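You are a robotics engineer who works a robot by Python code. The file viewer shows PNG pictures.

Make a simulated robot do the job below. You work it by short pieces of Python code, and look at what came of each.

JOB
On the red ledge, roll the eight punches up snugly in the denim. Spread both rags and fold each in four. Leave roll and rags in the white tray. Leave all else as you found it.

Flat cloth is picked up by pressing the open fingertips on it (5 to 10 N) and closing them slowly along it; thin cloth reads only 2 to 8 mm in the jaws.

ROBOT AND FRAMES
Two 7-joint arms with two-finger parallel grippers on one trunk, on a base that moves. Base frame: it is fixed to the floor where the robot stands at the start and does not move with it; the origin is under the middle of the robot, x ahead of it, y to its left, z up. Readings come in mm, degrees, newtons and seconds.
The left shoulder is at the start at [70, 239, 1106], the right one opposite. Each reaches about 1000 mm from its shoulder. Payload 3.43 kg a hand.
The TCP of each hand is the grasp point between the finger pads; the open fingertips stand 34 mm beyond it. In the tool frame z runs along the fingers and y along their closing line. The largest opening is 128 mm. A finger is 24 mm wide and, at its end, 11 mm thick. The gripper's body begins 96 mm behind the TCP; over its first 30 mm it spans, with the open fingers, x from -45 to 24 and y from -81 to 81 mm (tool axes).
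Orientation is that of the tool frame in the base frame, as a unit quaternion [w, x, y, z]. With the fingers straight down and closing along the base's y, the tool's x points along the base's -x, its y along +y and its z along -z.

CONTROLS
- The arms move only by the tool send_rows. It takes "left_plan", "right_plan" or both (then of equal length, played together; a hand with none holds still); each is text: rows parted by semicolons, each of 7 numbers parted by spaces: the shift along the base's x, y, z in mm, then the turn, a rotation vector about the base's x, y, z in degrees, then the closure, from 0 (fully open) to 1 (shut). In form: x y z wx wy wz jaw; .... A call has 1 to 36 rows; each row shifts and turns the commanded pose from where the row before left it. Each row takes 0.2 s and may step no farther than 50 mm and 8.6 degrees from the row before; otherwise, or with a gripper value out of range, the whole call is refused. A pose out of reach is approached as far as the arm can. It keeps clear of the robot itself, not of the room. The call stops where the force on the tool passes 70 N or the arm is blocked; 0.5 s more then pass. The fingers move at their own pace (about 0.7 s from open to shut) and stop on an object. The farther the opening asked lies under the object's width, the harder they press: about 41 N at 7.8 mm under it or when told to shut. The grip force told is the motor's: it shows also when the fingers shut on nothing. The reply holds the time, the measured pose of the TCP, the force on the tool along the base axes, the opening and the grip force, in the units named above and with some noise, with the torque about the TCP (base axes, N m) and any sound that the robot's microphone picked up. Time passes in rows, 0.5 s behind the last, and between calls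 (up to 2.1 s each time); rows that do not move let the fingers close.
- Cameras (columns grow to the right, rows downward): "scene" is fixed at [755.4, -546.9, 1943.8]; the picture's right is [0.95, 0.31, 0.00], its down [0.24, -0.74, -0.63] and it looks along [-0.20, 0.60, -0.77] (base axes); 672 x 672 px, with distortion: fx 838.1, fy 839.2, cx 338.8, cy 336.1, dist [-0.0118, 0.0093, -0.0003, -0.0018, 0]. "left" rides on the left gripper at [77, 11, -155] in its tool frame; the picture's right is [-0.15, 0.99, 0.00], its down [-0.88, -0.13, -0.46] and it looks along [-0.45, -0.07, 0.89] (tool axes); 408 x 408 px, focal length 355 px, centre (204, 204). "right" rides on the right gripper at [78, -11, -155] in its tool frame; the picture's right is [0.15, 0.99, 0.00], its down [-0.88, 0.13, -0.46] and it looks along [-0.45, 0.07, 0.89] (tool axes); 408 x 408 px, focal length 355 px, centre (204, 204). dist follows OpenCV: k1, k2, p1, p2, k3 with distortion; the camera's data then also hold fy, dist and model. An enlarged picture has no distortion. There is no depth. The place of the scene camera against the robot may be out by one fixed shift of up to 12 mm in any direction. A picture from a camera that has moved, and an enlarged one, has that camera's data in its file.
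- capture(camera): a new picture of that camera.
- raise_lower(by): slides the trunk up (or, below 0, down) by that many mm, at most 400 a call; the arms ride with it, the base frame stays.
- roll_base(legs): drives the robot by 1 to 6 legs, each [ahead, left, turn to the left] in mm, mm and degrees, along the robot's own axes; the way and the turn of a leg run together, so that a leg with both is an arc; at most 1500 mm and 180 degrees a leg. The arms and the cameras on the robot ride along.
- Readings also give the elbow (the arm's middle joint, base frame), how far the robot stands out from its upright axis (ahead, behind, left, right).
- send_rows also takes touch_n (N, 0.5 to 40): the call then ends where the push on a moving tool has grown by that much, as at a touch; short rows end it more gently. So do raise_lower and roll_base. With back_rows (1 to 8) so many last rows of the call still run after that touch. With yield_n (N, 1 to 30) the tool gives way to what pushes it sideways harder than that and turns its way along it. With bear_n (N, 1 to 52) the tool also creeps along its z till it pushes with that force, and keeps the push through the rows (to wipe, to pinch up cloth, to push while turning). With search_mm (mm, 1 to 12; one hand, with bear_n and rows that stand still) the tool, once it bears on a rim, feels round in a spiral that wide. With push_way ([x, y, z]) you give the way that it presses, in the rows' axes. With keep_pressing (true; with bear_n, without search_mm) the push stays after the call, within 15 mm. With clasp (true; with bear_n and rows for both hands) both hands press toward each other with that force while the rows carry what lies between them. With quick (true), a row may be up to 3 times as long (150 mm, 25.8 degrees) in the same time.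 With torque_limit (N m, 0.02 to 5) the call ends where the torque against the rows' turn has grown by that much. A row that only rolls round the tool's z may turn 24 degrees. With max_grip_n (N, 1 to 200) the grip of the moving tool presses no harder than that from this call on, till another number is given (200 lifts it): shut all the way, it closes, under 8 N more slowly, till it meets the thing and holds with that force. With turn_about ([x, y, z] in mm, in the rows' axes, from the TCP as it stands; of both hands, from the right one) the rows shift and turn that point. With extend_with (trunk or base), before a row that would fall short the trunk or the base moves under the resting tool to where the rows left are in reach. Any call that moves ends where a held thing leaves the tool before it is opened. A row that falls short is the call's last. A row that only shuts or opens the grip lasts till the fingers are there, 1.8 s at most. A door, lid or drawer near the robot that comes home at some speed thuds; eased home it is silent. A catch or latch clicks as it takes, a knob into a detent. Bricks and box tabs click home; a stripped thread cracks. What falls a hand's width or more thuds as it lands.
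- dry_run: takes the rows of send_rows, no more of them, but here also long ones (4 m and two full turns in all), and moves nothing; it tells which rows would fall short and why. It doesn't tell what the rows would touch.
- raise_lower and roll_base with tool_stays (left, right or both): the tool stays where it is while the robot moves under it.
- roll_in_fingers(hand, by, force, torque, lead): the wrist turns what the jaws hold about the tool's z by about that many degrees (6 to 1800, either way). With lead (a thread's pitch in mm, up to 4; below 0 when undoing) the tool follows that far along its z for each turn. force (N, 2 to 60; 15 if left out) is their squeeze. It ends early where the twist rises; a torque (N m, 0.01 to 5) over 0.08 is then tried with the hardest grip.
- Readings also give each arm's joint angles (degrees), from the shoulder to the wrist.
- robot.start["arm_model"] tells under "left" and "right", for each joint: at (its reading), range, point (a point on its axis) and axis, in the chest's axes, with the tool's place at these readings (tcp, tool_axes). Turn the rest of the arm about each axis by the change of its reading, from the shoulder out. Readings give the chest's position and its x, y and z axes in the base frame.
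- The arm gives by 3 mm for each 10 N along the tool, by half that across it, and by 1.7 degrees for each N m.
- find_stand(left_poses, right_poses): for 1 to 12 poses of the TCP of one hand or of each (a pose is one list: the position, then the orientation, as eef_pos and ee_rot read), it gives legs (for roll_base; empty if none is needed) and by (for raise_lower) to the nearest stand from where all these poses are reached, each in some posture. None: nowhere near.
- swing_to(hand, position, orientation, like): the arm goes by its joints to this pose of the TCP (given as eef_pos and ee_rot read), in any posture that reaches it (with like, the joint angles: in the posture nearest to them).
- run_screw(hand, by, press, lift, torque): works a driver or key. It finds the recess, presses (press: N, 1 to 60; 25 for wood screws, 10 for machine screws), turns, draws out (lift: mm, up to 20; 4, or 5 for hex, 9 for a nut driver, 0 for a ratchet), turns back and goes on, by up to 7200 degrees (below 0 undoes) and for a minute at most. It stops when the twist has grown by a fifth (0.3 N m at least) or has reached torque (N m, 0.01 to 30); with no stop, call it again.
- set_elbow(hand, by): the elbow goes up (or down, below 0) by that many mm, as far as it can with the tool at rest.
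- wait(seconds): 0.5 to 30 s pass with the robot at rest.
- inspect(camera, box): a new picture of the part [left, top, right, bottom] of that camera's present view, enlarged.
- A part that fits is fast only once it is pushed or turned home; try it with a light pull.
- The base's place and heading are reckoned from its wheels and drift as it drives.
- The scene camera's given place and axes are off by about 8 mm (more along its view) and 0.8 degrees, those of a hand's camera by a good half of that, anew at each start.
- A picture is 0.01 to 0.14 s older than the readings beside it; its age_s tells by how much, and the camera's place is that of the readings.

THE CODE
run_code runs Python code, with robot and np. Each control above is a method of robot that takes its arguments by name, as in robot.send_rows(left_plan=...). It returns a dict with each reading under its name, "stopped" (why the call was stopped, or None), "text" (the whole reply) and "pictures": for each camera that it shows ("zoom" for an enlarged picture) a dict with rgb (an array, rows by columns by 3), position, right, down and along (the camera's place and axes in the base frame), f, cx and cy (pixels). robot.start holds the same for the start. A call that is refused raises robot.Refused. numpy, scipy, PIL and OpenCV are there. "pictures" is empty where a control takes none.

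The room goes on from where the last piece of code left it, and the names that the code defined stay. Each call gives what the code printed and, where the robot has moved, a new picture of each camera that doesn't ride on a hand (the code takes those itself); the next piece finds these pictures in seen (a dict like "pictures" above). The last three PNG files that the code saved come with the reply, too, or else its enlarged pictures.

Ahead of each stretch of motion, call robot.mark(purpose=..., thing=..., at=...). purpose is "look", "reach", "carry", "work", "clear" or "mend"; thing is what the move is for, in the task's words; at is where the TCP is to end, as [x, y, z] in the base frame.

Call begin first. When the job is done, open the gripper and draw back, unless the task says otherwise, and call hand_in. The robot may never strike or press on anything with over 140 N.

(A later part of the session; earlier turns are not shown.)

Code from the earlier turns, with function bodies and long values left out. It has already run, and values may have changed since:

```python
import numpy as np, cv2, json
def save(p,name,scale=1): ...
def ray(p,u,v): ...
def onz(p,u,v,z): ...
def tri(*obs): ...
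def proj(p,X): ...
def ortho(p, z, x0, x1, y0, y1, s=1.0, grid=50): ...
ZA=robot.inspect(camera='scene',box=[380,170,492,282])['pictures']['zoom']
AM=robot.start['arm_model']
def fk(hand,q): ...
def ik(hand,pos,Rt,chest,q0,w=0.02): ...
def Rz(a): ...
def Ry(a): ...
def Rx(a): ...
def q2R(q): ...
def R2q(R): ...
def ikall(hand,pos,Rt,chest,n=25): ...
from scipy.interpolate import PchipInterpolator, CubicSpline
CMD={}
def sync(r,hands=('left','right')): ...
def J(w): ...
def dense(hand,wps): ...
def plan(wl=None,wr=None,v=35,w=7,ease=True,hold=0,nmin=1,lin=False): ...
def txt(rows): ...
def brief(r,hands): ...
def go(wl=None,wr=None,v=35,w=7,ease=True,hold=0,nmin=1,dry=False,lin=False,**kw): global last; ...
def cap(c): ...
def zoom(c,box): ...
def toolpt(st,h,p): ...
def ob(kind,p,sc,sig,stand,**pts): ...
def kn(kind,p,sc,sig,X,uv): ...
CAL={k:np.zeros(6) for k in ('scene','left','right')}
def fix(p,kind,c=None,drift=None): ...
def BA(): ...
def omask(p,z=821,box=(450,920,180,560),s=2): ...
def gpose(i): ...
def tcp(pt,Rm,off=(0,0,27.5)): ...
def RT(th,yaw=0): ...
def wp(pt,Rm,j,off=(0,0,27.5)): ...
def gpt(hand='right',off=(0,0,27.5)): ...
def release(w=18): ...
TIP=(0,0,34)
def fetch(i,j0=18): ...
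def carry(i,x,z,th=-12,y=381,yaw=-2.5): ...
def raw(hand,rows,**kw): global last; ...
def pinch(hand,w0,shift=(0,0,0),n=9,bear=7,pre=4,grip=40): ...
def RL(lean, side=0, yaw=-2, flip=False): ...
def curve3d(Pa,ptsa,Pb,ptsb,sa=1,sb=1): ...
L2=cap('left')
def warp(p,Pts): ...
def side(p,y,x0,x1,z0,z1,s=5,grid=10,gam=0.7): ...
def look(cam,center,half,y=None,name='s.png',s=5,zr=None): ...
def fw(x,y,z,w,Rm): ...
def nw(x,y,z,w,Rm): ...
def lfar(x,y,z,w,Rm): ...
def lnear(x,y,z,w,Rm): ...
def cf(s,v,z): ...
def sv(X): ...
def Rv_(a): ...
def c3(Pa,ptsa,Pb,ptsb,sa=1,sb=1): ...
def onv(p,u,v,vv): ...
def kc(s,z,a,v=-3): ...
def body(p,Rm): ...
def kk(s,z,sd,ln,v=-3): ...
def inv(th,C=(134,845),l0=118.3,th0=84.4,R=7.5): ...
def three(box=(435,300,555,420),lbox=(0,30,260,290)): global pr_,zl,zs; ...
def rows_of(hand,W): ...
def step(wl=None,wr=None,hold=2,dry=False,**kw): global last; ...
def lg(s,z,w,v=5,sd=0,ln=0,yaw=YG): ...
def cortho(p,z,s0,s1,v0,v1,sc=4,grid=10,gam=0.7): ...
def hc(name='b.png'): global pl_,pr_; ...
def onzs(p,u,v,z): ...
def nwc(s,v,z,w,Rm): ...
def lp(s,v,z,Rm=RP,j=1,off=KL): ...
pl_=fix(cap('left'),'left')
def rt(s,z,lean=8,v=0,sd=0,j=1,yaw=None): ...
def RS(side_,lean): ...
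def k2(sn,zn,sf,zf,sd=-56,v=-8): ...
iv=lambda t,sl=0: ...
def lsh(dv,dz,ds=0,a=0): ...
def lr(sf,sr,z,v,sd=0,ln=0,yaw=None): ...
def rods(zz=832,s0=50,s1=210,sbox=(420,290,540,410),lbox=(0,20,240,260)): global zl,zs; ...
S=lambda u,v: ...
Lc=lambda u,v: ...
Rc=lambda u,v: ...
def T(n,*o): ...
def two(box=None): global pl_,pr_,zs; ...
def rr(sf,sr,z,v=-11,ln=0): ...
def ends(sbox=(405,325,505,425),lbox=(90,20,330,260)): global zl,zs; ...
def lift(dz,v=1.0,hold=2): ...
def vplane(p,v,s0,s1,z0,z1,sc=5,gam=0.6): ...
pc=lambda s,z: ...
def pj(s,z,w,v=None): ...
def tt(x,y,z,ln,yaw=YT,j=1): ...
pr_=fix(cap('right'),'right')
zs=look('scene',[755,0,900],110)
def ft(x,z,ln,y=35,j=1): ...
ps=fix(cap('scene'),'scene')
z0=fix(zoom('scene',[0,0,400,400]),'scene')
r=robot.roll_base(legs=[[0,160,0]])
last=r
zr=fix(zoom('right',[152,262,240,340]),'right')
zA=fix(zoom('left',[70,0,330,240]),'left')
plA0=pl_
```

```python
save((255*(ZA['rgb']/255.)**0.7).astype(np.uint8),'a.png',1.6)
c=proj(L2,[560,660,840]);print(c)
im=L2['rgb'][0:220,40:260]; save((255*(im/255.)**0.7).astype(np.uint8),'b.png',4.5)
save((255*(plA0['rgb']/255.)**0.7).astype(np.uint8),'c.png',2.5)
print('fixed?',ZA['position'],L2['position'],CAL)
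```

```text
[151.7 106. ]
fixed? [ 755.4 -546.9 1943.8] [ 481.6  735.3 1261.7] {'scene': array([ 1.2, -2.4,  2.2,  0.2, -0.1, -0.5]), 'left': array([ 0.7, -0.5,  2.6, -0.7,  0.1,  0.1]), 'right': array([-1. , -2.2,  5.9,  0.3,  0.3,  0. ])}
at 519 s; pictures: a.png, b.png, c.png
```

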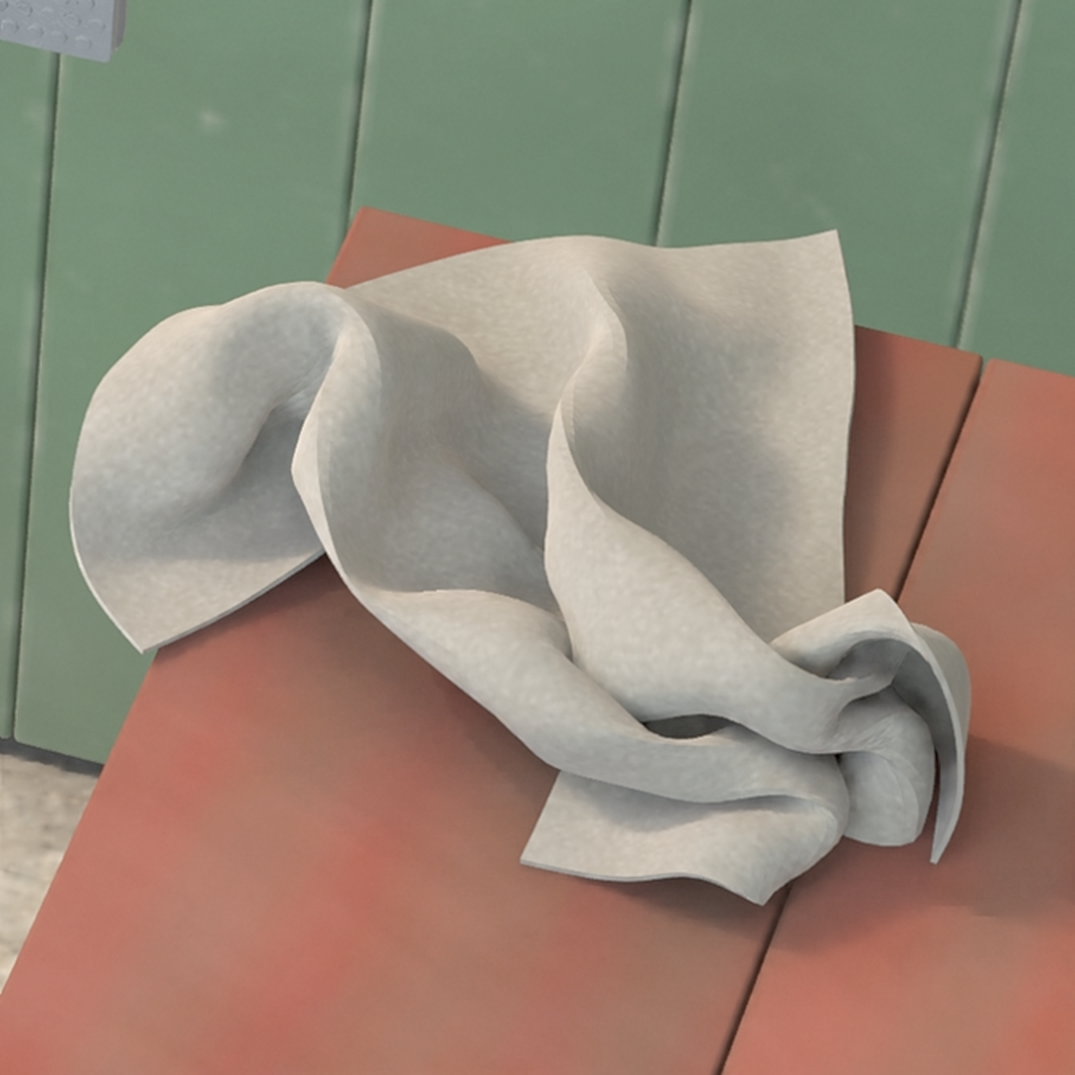

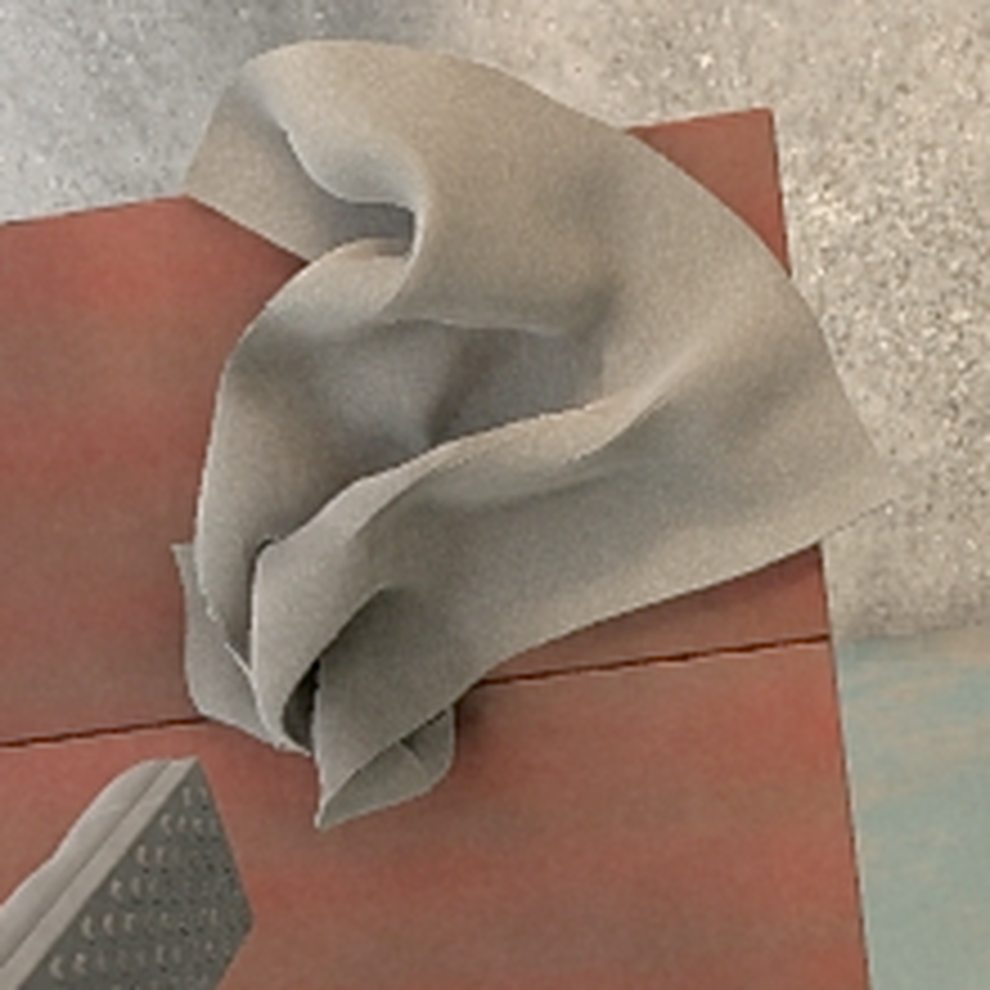

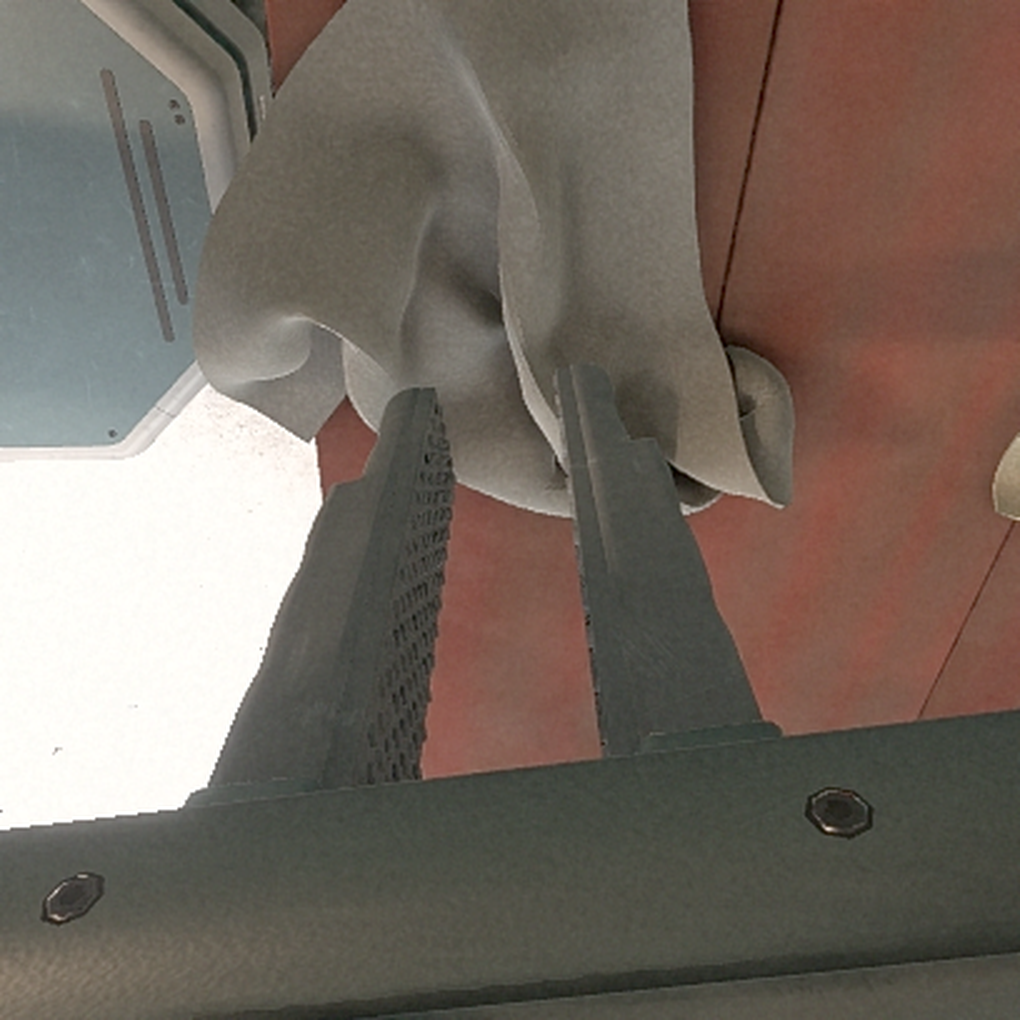

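```python
ZAf=fix(ZA,'scene'); L2f=fix(L2,'left')
def T(n,*o):
    X,e=tri(*o); print(n,np.round(X,1),e); return X
def za(u,v): return (ZAf,u/1.6,v/1.6)
def l2(u,v): return (L2f,40+u/4.5,v/4.5)
def la(u,v): return (plA0,u/2.5,v/2.5)
C1=T('C1',za(836,231),l2(903,497))
C2=T('C2',za(142,651),l2(186,195)); T('C2b',za(142,651),la(309,441))
C3=T('C3',za(520,862),l2(172,546))
pk=T('peak',za(880,590),l2(318,828)); T('peakb',za(880,590),la(783,507))
# curve matching through epipolar geometry
def curve(pa,A,pb,B,n=200):
    B=np.array(B,float);t=np.r_[0,np.cumsum(np.linalg.norm(np.diff(B,axis=0),axis=1))];ts=np.linspace(0,t[-1],n)
    Bs=PchipInterpolator(t,B)(ts);out=[];k0=0
    for a in A:
        es=[sum(tri(pa(*a),pb(*b))[1]) for b in Bs[k0:]];k=k0+int(np.argmin(es));k0=k
        X,e=tri(pa(*a),pb(*Bs[k]));out.append(X);print('  ',np.round(X),e)
    out=np.array(out);print('len',np.linalg.norm(np.diff(out,axis=0),axis=1).sum());return out
e12=curve(za,[(836,231),(750,243),(660,246),(580,236),(480,250),(400,272),(345,288)],l2,[(903,497),(850,400),(812,305),(740,215),(630,130),(540,90),(440,55),(330,40),(250,62),(215,110),(186,195)])
e12b=curve(za,[(200,308),(130,350),(85,410),(71,500),(90,580),(142,651)],l2,[(630,130),(540,90),(440,55),(330,40),(250,62),(215,110),(186,195)])
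ps=fix(cap('scene'),'scene')
zt=fix(zoom('scene',[420,230,500,310]),'scene');im=np.ascontiguousarray(zt['rgb'])
p,Rm,_=CMD['right']
for sy in(-1,1):
    for sx in (-1,1):
        c=proj(zt,p+Rm@np.array([sx*9,sy*14.5,34]));cv2.circle(im,(int(c[0]),int(c[1])),2,(255,255,0),-1)
save(im,'a.png',1.4)
```

```text
C1 [588.7 764.  823.3] [0.6, 0.6]
C2 [487.9 594.2 824.1] [1.9, 1.9]
C2b [486.  595.4 822.7] [0.4, 0.4]
C3 [573.4 563.4 822.5] [1.3, 1.3]
peak [633.3 600.7 881.7] [5.4, 5.4]
peakb [631.7 604.7 876.9] [4.1, 4.1]
   [588. 764. 823.] [0.1, 0.1]
   [572. 756. 821.] [0.2, 0.2]
   [554. 750. 820.] [0.3, 0.3]
   [537. 746. 822.] [0.2, 0.2]
   [519. 734. 823.] [0.1, 0.1]
   [505. 722. 822.] [0.2, 0.2]
   [496. 713. 824.] [0.2, 0.2]
len 107.81178922908873
   [487. 618. 894.] [0.0, 0.0]
   [481. 614. 884.] [6.2, 6.2]
   [477. 609. 871.] [9.7, 9.7]
   [477. 603. 853.] [9.9, 9.9]
   [480. 598. 837.] [6.9, 6.9]
   [487. 595. 823.] [0.8, 0.8]
len 78.62457768108666
at 519 s; pictures: a.png
```

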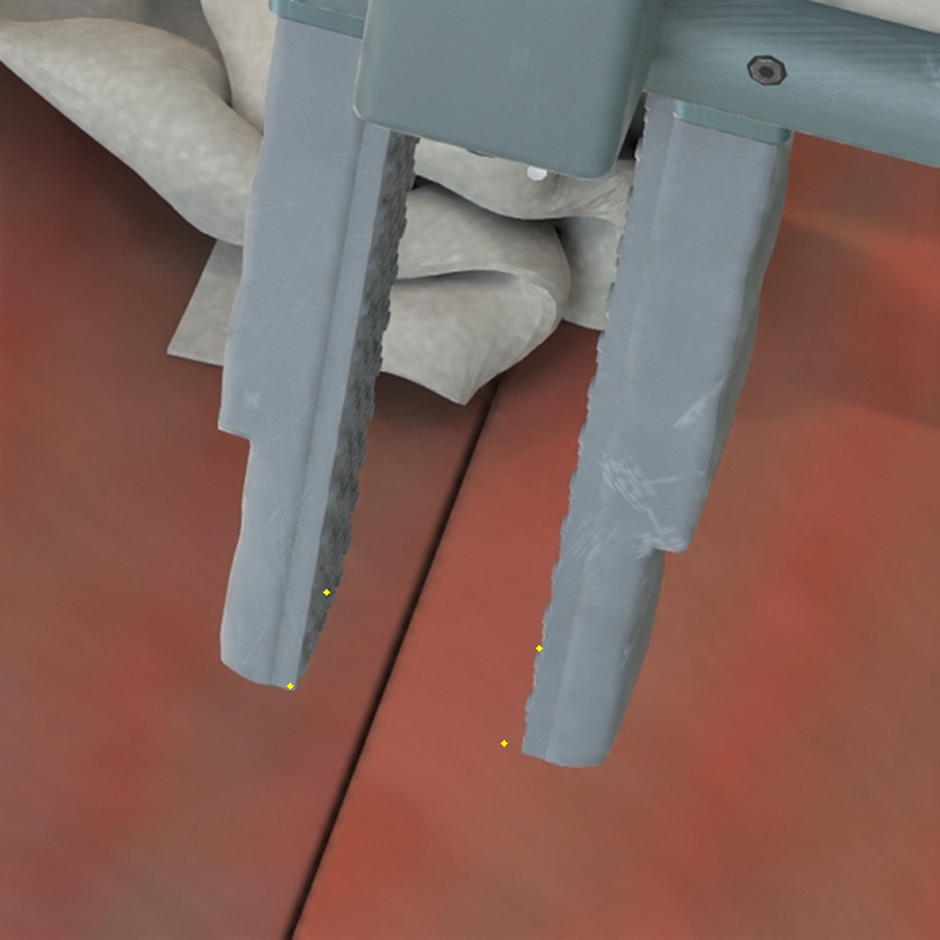

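```python
def tw(pt,R,j): return wp(np.array(pt,float),R,j,TIP)
eA=np.array([-0.925,-0.38,0]);nA=np.array([0.38,-0.925,0]);yawA=np.degrees(np.arctan2(nA[1],nA[0]))
G=np.array([588.5,764,826])+15*eA+18*nA;print(G,yawA)
RA=RL(50,0,yaw=yawA)
WA=[tw([555,730,915],RL(22,0,yaw=-35),J(30)),tw(G-42*nA+[0,0,22],RA,J(36))]
go(wl=WA,dry=True)
print(robot.dry_run(left_plan=txt(plan(WA+[tw(G,RA,J(36))],None)['left'][0]))['text'])
ch=np.array(last['chest position']) if 'chest position' in last else None;print(ch,last.keys())
q0=np.array(last['left_joint angles'])
for w_ in WA+[tw(G,RA,1),tw([620,620,1050],RL(25,0,yaw=-30),1),tw([660,480,1215],RL(10,0,yaw=0),1)]:
    q0,e,el=ik('left',w_[0],w_[1],ch,q0);print(np.round(q0),round(e,1),np.round(el))
q0=np.array(last['right_joint angles'])
for w_ in [tw([640,300,990],RL(0,30,yaw=0),1),tw([640,300,980],RL(0,65,yaw=0),1),tw([650,420,960],RL(0,75,yaw=0),1),tw([700,330,1050],RL(0,40,yaw=0),1),tw([770,280,1120],RL(0,0,yaw=0),1),tw([530,280,830],RL(10,0,yaw=0),1)]:
    q0,e,el=ik('right',w_[0],w_[1],ch,q0);print(np.round(q0),round(e,1),np.round(el))
print(AM['left']['range'],AM['right']['range'])
```

```text
[581.5 741.6 826. ] -67.66661156223665
15 rows: every row is in reach
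every row is in reach
[  72.6  476.  1106.5] dict_keys(['stopped', 'text', 'clock', 'left_eef_pos', 'left_ee_rot', 'left_force', 'left_wrist_torque', 'left_grip_width', 'left_grasp_force', 'left_joint angles', 'left_elbow', 'right_eef_pos', 'right_ee_rot', 'right_force', 'right_wrist_torque', 'right_grip_width', 'right_grasp_force', 'right_joint angles', 'right_elbow', 'trunk travel left (down, up)', 'robot x, y, heading', 'stands out', 'chest position', 'chest axes', 'pictures'])
[ 96.  67. -86. 138.  86. -77. -53.] 0.1 [ 335. 1095. 1133.]
[   5.   66.   -0.  121.  103.  -67. -130.] 0.0 [ 188. 1105.  936.]
[  14.   65.  -14.  121.   97.  -62. -126.] 0.0 [ 216. 1098.  931.]
[113.  46. -87. 123.  96. -81. -40.] 0.0 [ 433.  999. 1238.]
[131.  11. -96.  75. 120. -98. -25.] 0.0 [ 460.  767. 1388.]
[101.  52. -87. 106. -63.  75. -37.] 0.0 [ 420.  -85. 1163.]
[ 71.  62. -66. 103. -43.  61. -62.] 0.0 [ 360. -128. 1044.]
[ 60.  49. -59. 105. -49.  49. -59.] 0.0 [409. -70. 971.]
[100.  47. -83.  91. -55.  75. -44.] 0.0 [ 451.  -54. 1168.]
[ 123.   22. -110.   61.  -60.   99.  -53.] 0.0 [ 489.  106. 1320.]
[  98.   46. -102.  138. -101.   82.    2.] 0.1 [ 455.  -53. 1144.]
[[-66.0, 170.0], [-23.0, 147.0], [-147.0, 147.0], [2.0, 144.0], [-164.0, 164.0], [-115.0, 115.0], [-172.0, 172.0]] [[-66.0, 170.0], [-23.0, 147.0], [-147.0, 147.0], [2.0, 144.0], [-164.0, 164.0], [-115.0, 115.0], [-172.0, 172.0]]
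at 519 s; pictures: scene
```

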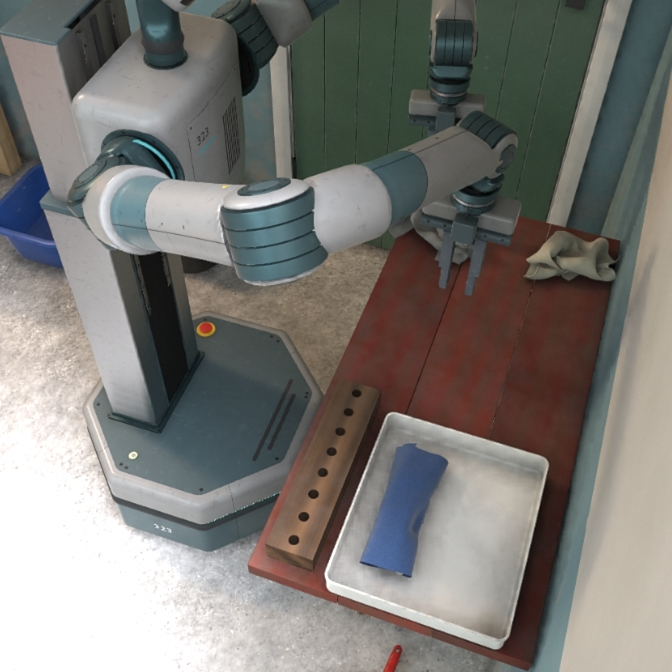

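```python
robot.mark(purpose='reach',thing='grey rag',at=list(tw(G,RA,0)[0]))
WR=[tw([644,330,985],RL(0,28,yaw=0),J(32)),tw([640,310,975],RL(0,60,yaw=0),J(36))]
go(wl=WA,wr=WR,v=35,w=7.5)
two([420,160,532,272])
c=proj(pl_,[588.5,764,823]);print(c)
```

```text
t=522.9 stopped=None
 left pos [554.8 804.4 869.9] err [-0.8 -0.2  0. ] [ 0.1  0.3 -0.2] F [1.7, -0.2, -2.6] T [-0.3, 0.03, -0.2] w 34.0 g 0.0 q [ 102   85 -116  121  123  -38 -144] el [203.0, 1140.0, 1105.0]
 right pos [639.8 280.4 992.6] err [-0.2 -0.2  0.6] [-0.1  0.  -0.1] F [0.9, -3.6, 0.9] T [0.24, 0.09, 0.17] w 35.0 g 0.1 q [ 95  62 -96 105 -35  53 -67] el [366.0, -128.0, 1122.0]
 left joints allow a turn about the tool's z of: [20.0, -320.0] | right joints allow a turn about the tool's z of: [270.0, -120.0]
[193.2 128.1]
at 523 s; pictures: scene, b.png, a.png
```

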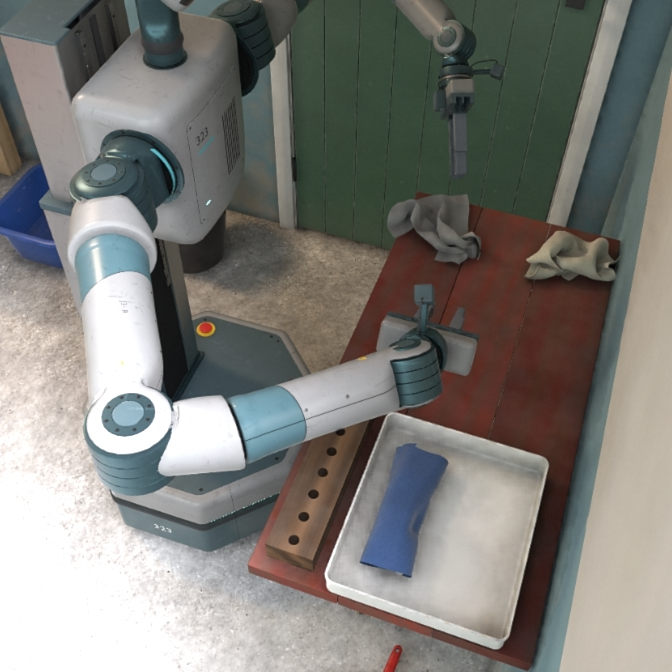

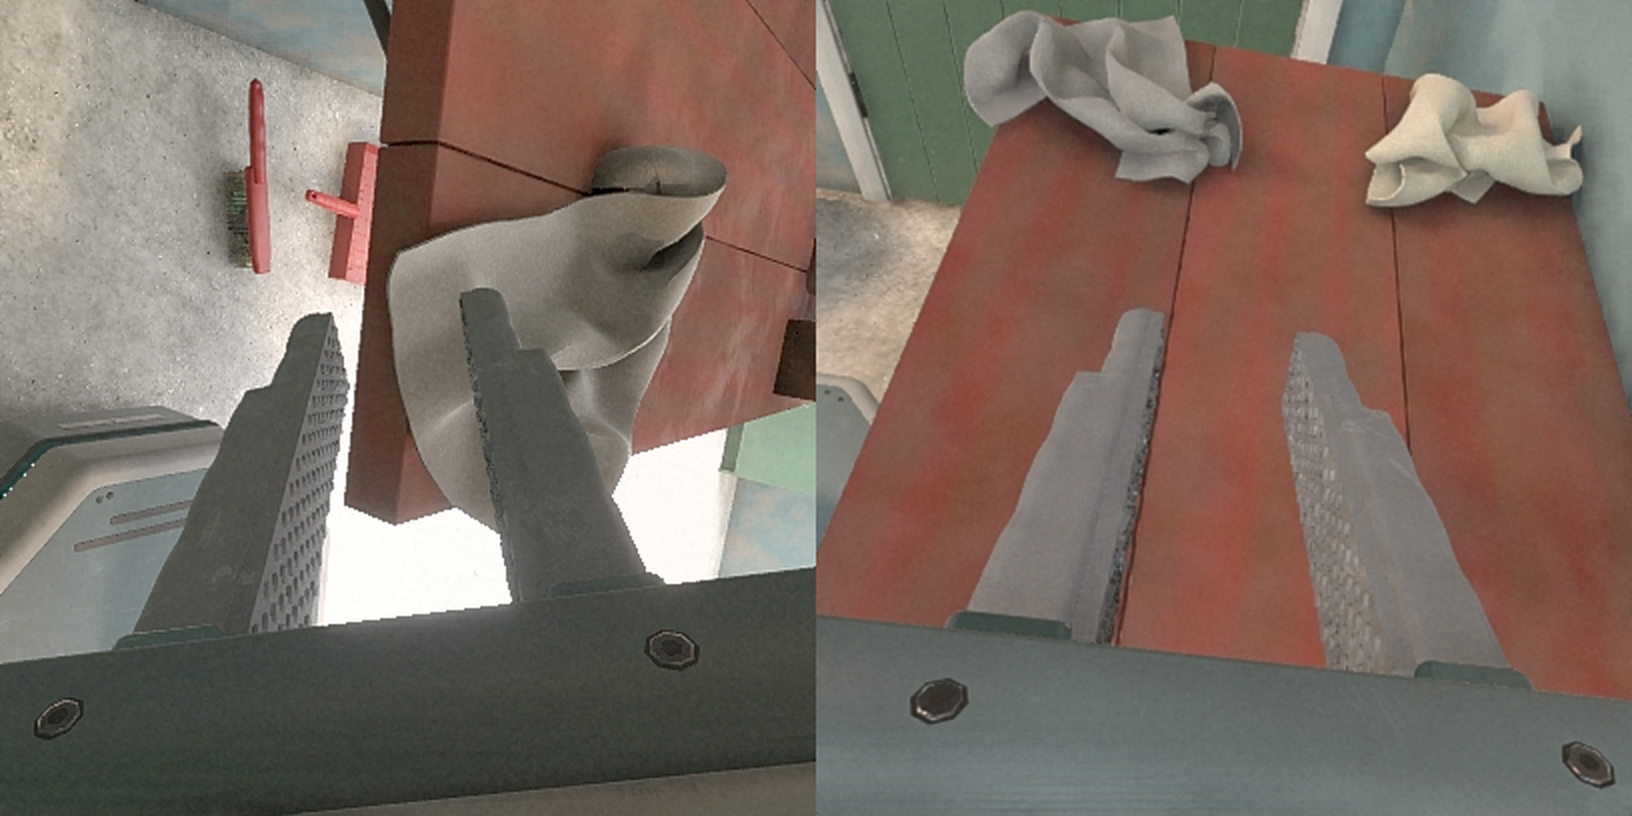

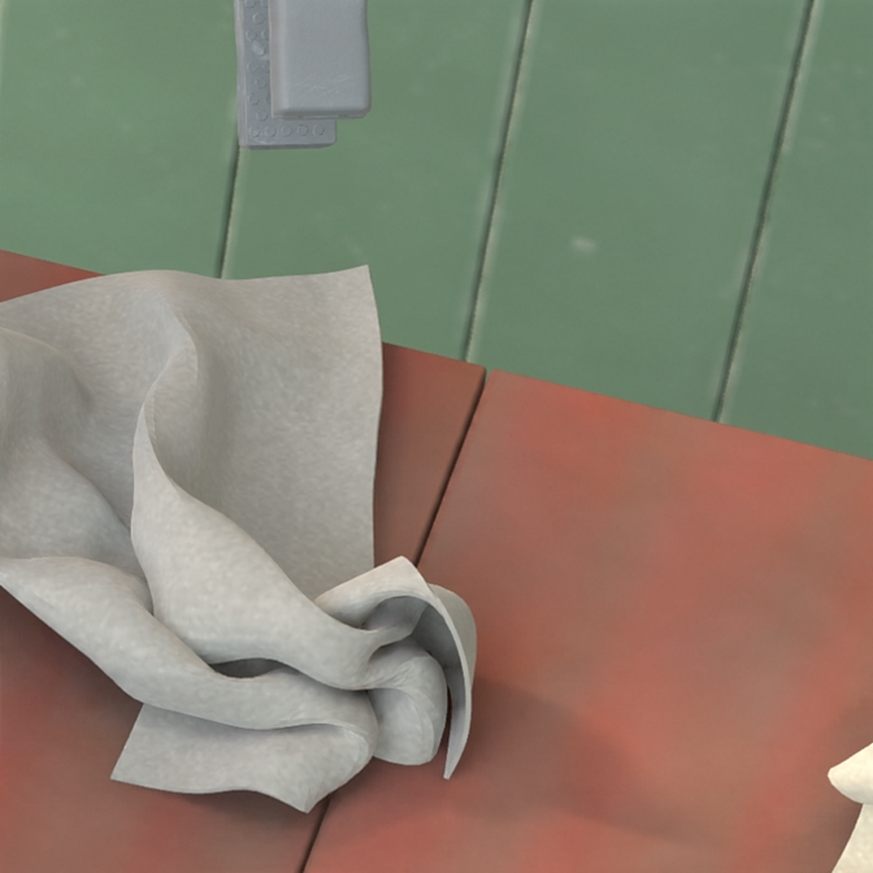

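```python
zc=fix(zoom('left',[165,100,245,180]),'left'); save((255*(zc['rgb']/255.)**0.7).astype(np.uint8),'a.png',1.5)
zBr=fix(zoom('right',[265,10,395,140]),'right'); save((255*(zBr['rgb']/255.)**1.2).astype(np.uint8),'b.png',2.2)
T('C1',(pl_,199.5,126.5),(zs,369/1.3,265/1.3))
T('C1',(pl_,199.5,126.5),(pr_,(1173-816)/2,17/2))
T('C1',(pl_,199.5,126.5),l2(903,497))
```

```text
C1 [589.4 761.3 825.8] [0.5, 0.5]
C1 [588.5 759.9 824.6] [1.4, 1.4]
C1 [589.  763.8 827.7] [0.8, 0.8]
at 523 s; pictures: a.png, b.png
```

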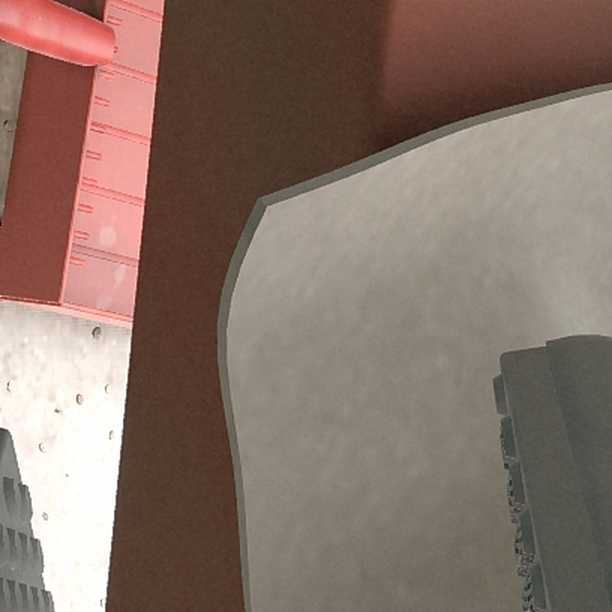

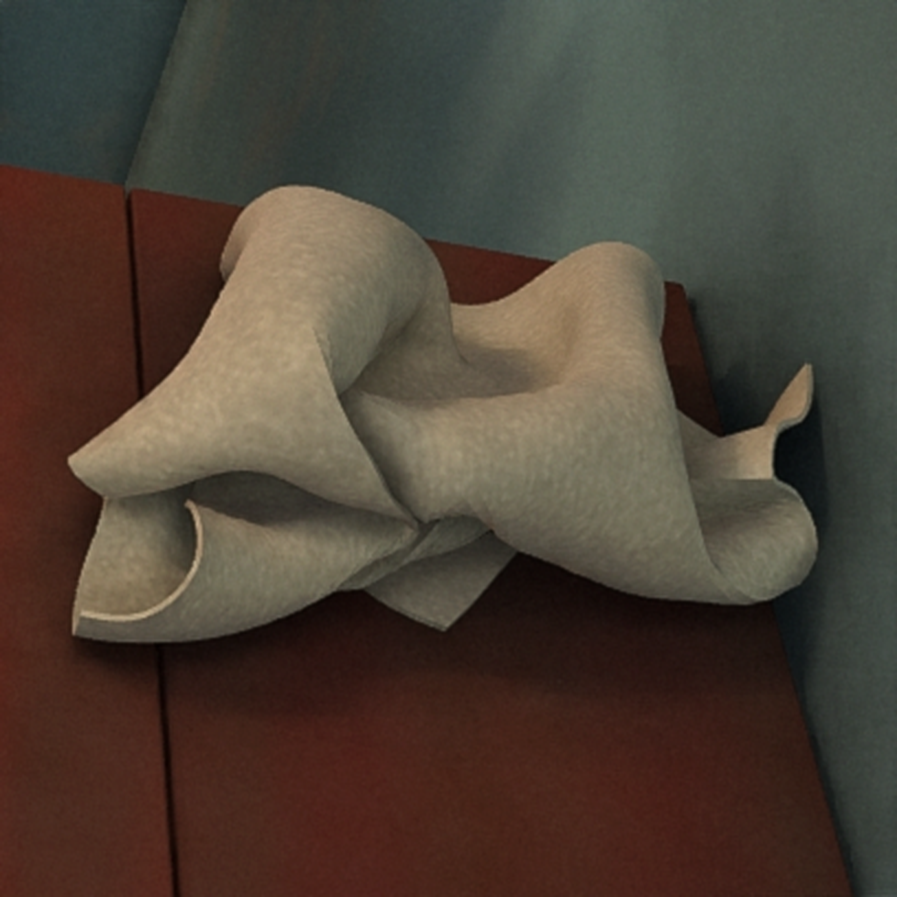

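```python
G=np.array([589,761,827.5])+15*eA+16*nA
go(wl=[tw(G-22*nA+[0,0,2],RA,J(36)),tw(G,RA,J(34))],v=14)
raw('left',[[0,0,0,0,0,0,J(22)],[0,0,0,0,0,0,J(10)],[0,0,0,0,0,0,1],[0,0,0,0,0,0,1]],max_grip_n=40)
two([400,140,512,252])
```

```text
t=524.6 stopped=None
 left pos [570.4 764.5 850. ] err [-0.9 -0.1  0.6] [ 0.   0.4 -0.2] F [1.4, 0.3, -3.1] T [-0.44, -0.05, -0.19] w 34.0 g 0.1 q [ 101   79 -121  122  119  -30 -140] el [249.0, 1130.0, 1112.0]
 left joints allow a turn about the tool's z of: [30.0, -320.0]
t=525.7 stopped=None
 left pos [570.4 764.4 850. ] err [0. 0. 0.] [0. 0. 0.] F [1.6, 0.1, -3.0] T [-0.35, 0.0, -0.21] w 1.7 g 41.1 q [ 101   79 -121  122  118  -30 -139] el [248.0, 1130.0, 1112.0]
 left joints allow a turn about the tool's z of: [30.0, -320.0]
at 526 s; pictures: scene, b.png, a.png
```

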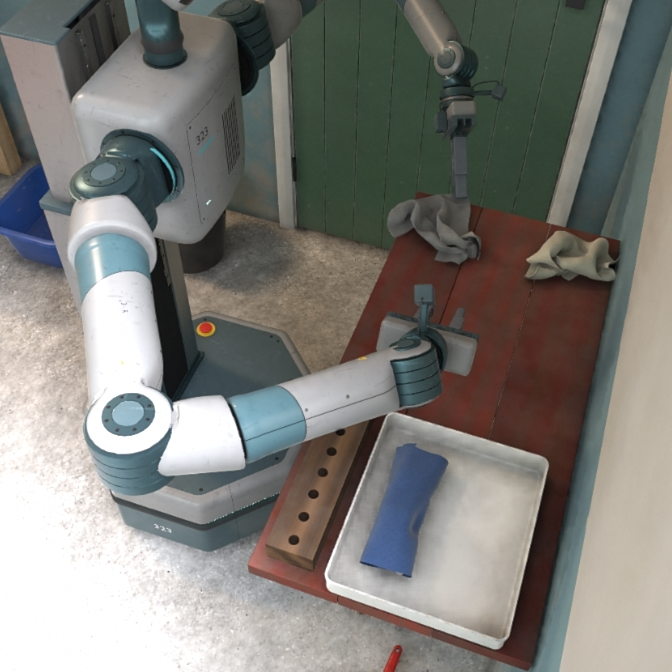

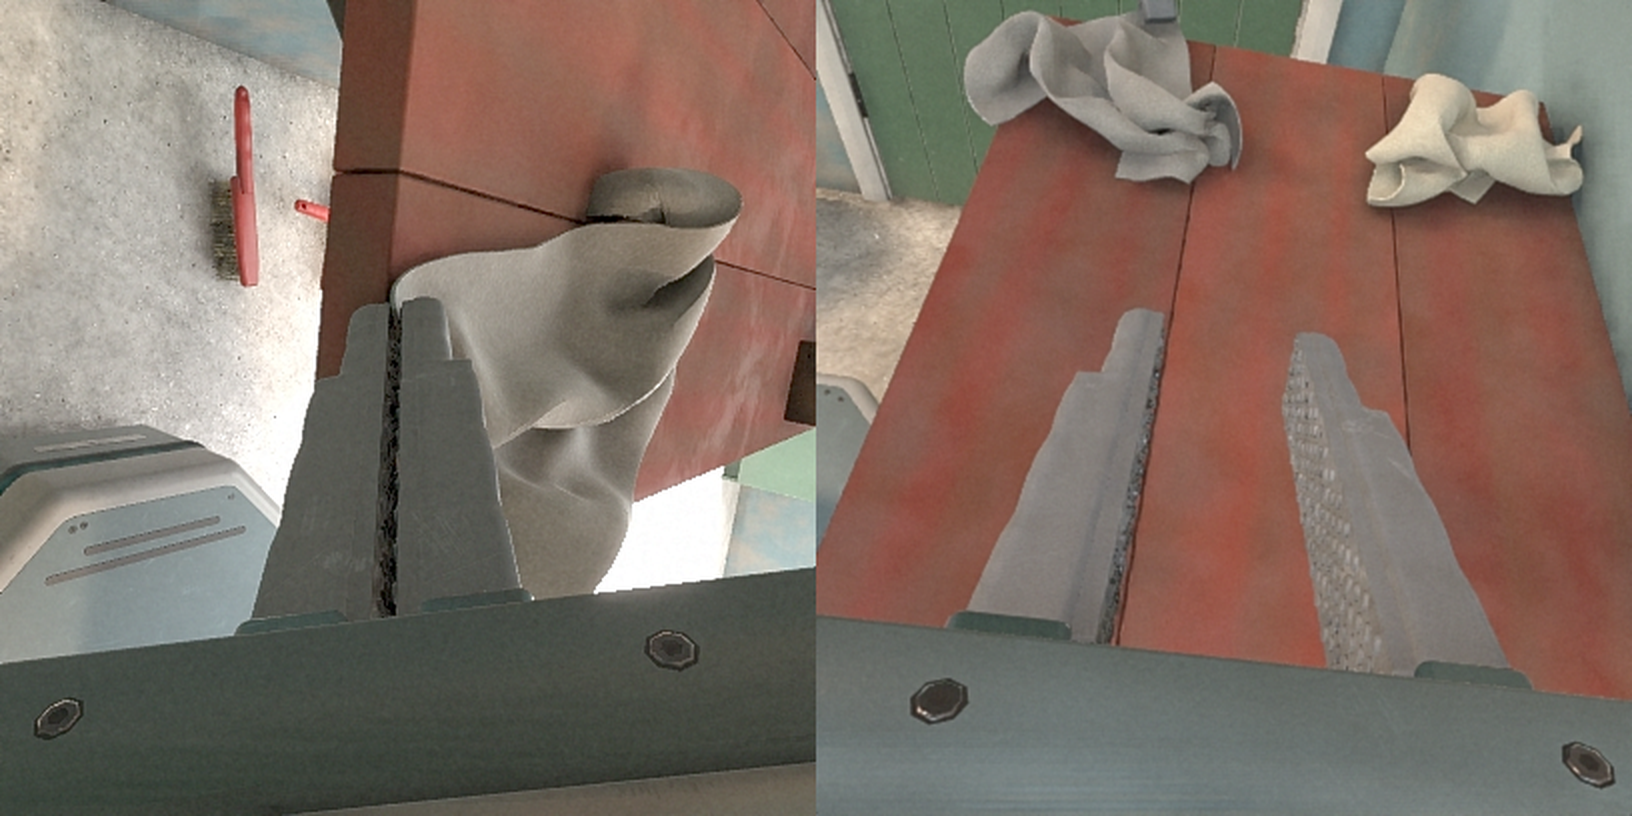

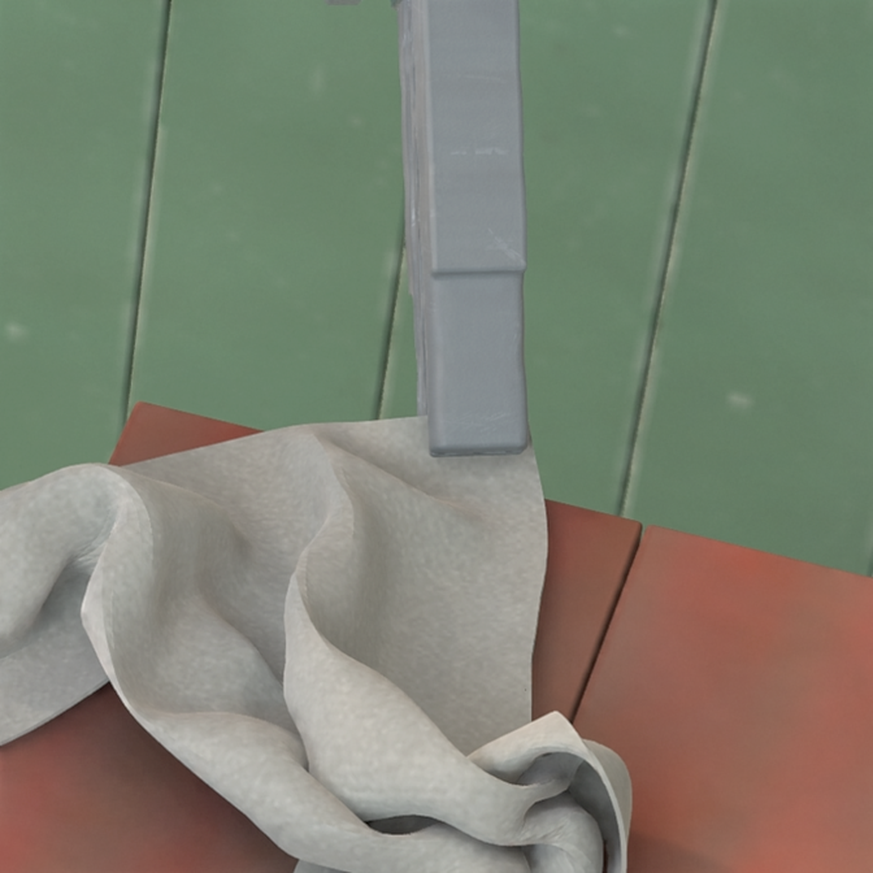

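```python
robot.mark(purpose='work',thing='grey rag',at=[660,520,1254])
W=[tw([583,732,880],RL(45,0,yaw=-64),1),tw([600,680,1030],RL(28,0,yaw=-42),1),tw([635,590,1170],RL(12,0,yaw=-16),1),tw([660,520,1220],RL(3,0,yaw=0),1)]
go(wl=W,v=36,w=7,hold=3)
two([380,90,620,330])
```

```text
t=530.5 stopped=None
 left pos [ 658.4  520.7 1253.5] err [ 0.2  0.7 -0.5] [ 0.2 -0.3  0.2] F [0.1, 0.8, -1.0] T [-0.16, -0.03, -0.08] w 1.7 g 41.1 q [ 140   12 -113   72  136  -95  -37] el [422.0, 772.0, 1424.0]
 left joints allow a turn about the tool's z of: [140.0, -230.0]
at 533 s; pictures: scene, b.png, a.png
```

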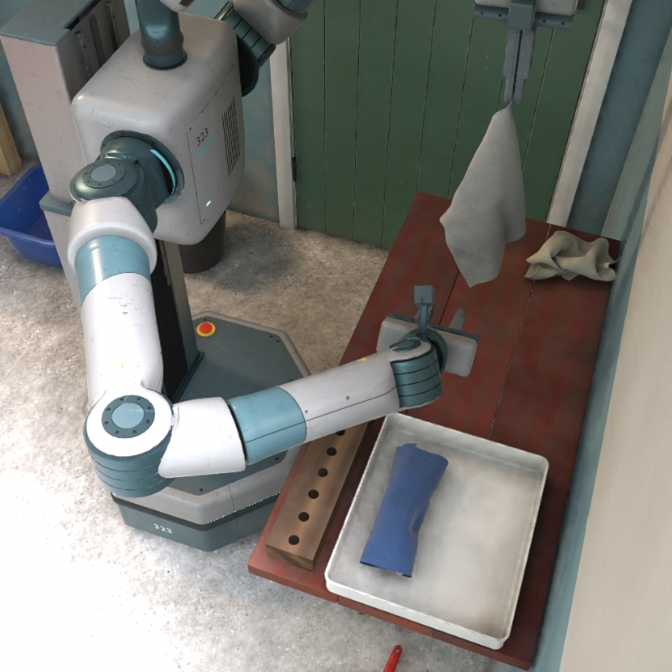

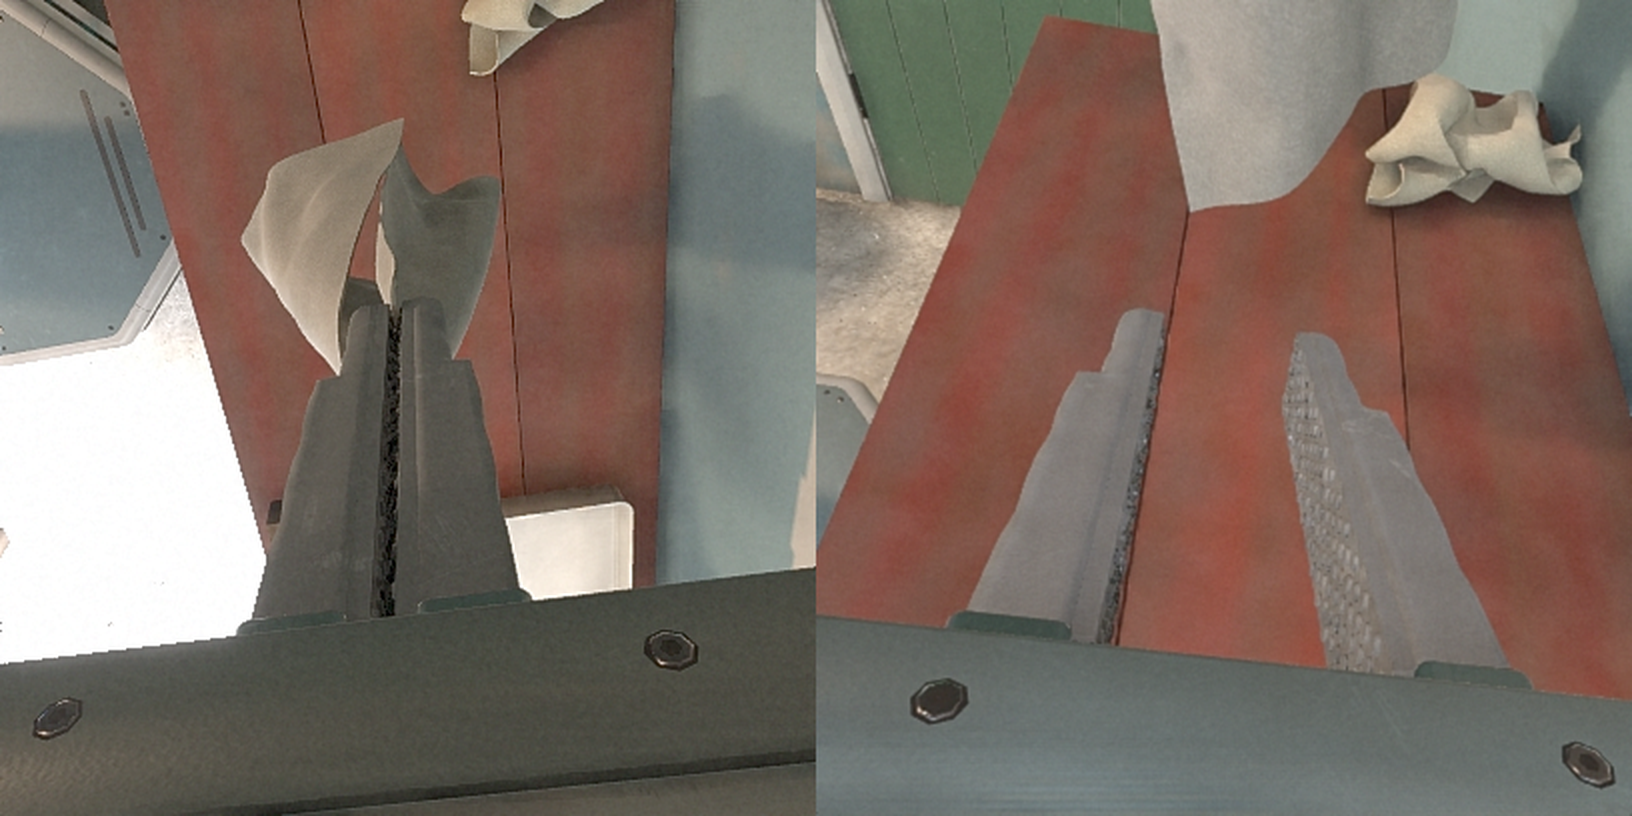

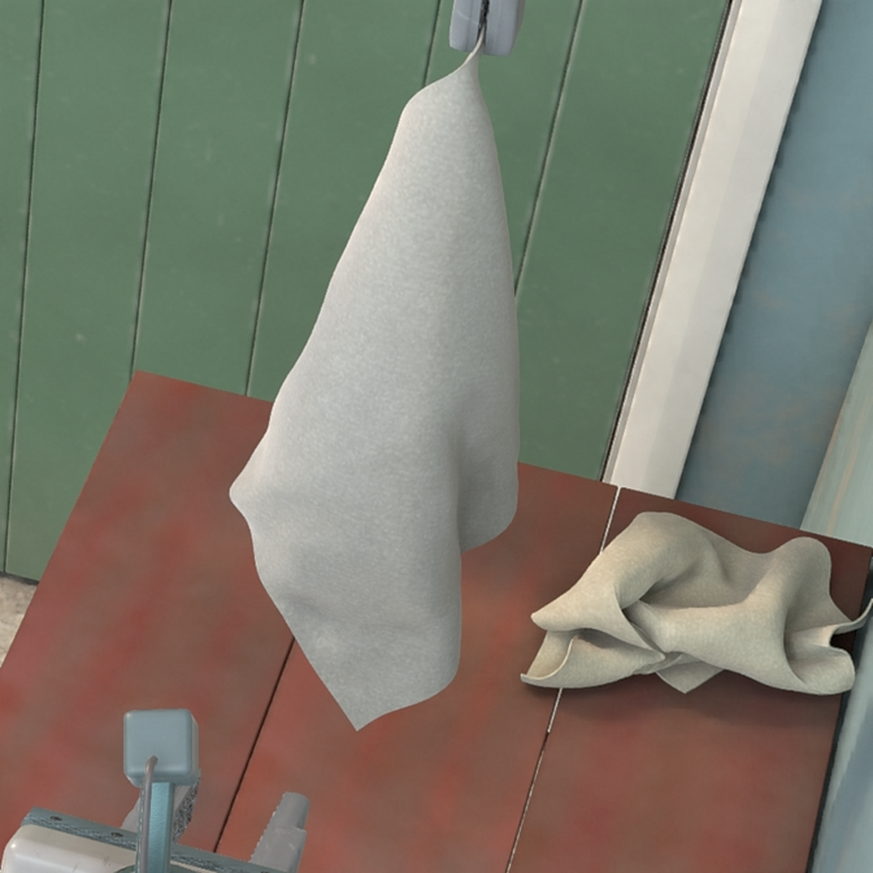

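```python
zc=fix(zoom('left',[110,45,270,205]),'left'); save((255*(zc['rgb']/255.)**0.7).astype(np.uint8),'a.png',2.2)
tipL=gpt('left',TIP);print(tipL)
C3=T('C3',(zs,358/1.3,730/1.3),(pr_,(1190-816)/2,212/2)); print(np.linalg.norm(C3-tipL), proj(pl_,C3)*2)
T('bulge',(zs,230/1.3,492/1.3),(pl_,241/2,238/2))
def atdist(p,u,v,c,D):
    o,d=ray(p,u,v);d=d/np.linalg.norm(d);b=d@(o-c);t=-b+np.sqrt(b*b-((o-c)@(o-c)-D*D));return o+t*d
for D in (230,250): print(atdist(pl_,201,59.5,tipL,D),atdist(pl_,200,71.5,tipL,D),atdist(pl_,136,82,tipL,D+8))
```

```text
[ 660.  520. 1220.]
C3 [643.6 556.9 792.4] [24.6, 24.6]
429.4546500424676 [347.2 105.6]
bulge [580.8 504.9 969.5] [9.1, 9.1]
[677.7 559.1 994. ] [674.9 546.9 992.1] [602.9 546.6 990.5]
[678.5 557.2 973.5] [675.5 544.5 971.7] [600.  544.1 970.2]
at 536 s; pictures: a.png
```

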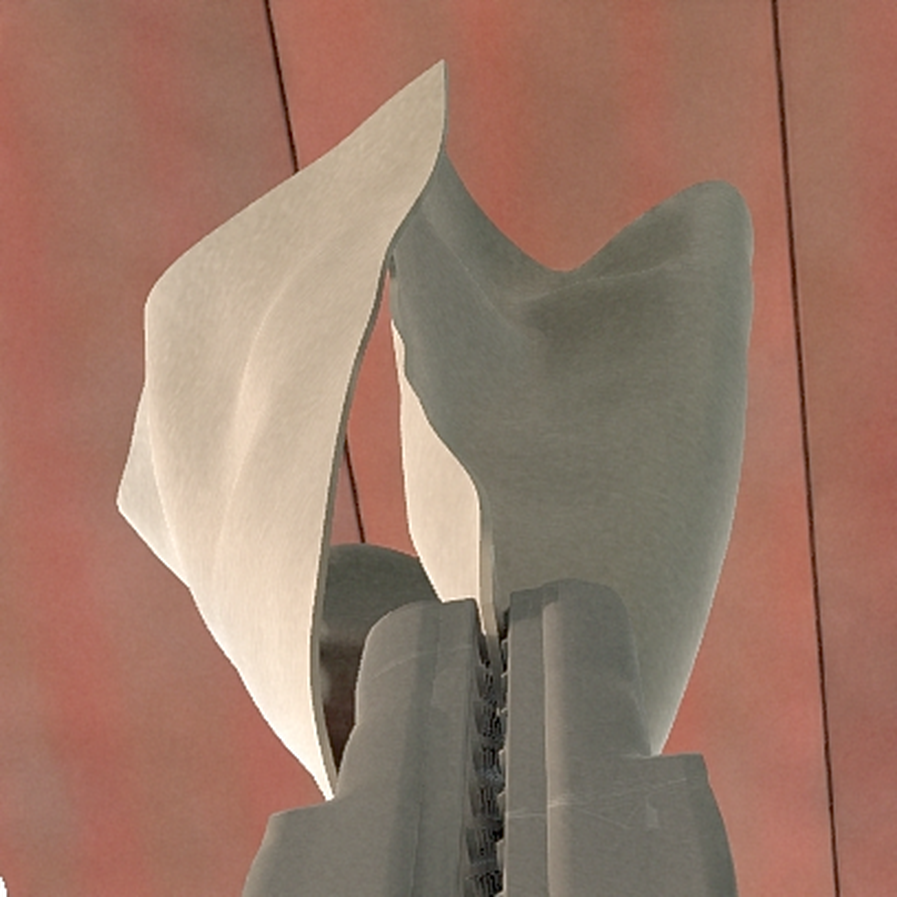

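```python
ims=[];
for k in range(4):
    p=fix(cap('right'),'right'); ims.append(p['rgb'][:130,150:340]); 
save(np.vstack([np.hstack(ims[:2]),np.hstack(ims[2:])]),'c.png',3)
two([400,90,620,310])
```

```text
at 537 s; pictures: c.png, b.png, a.png
```

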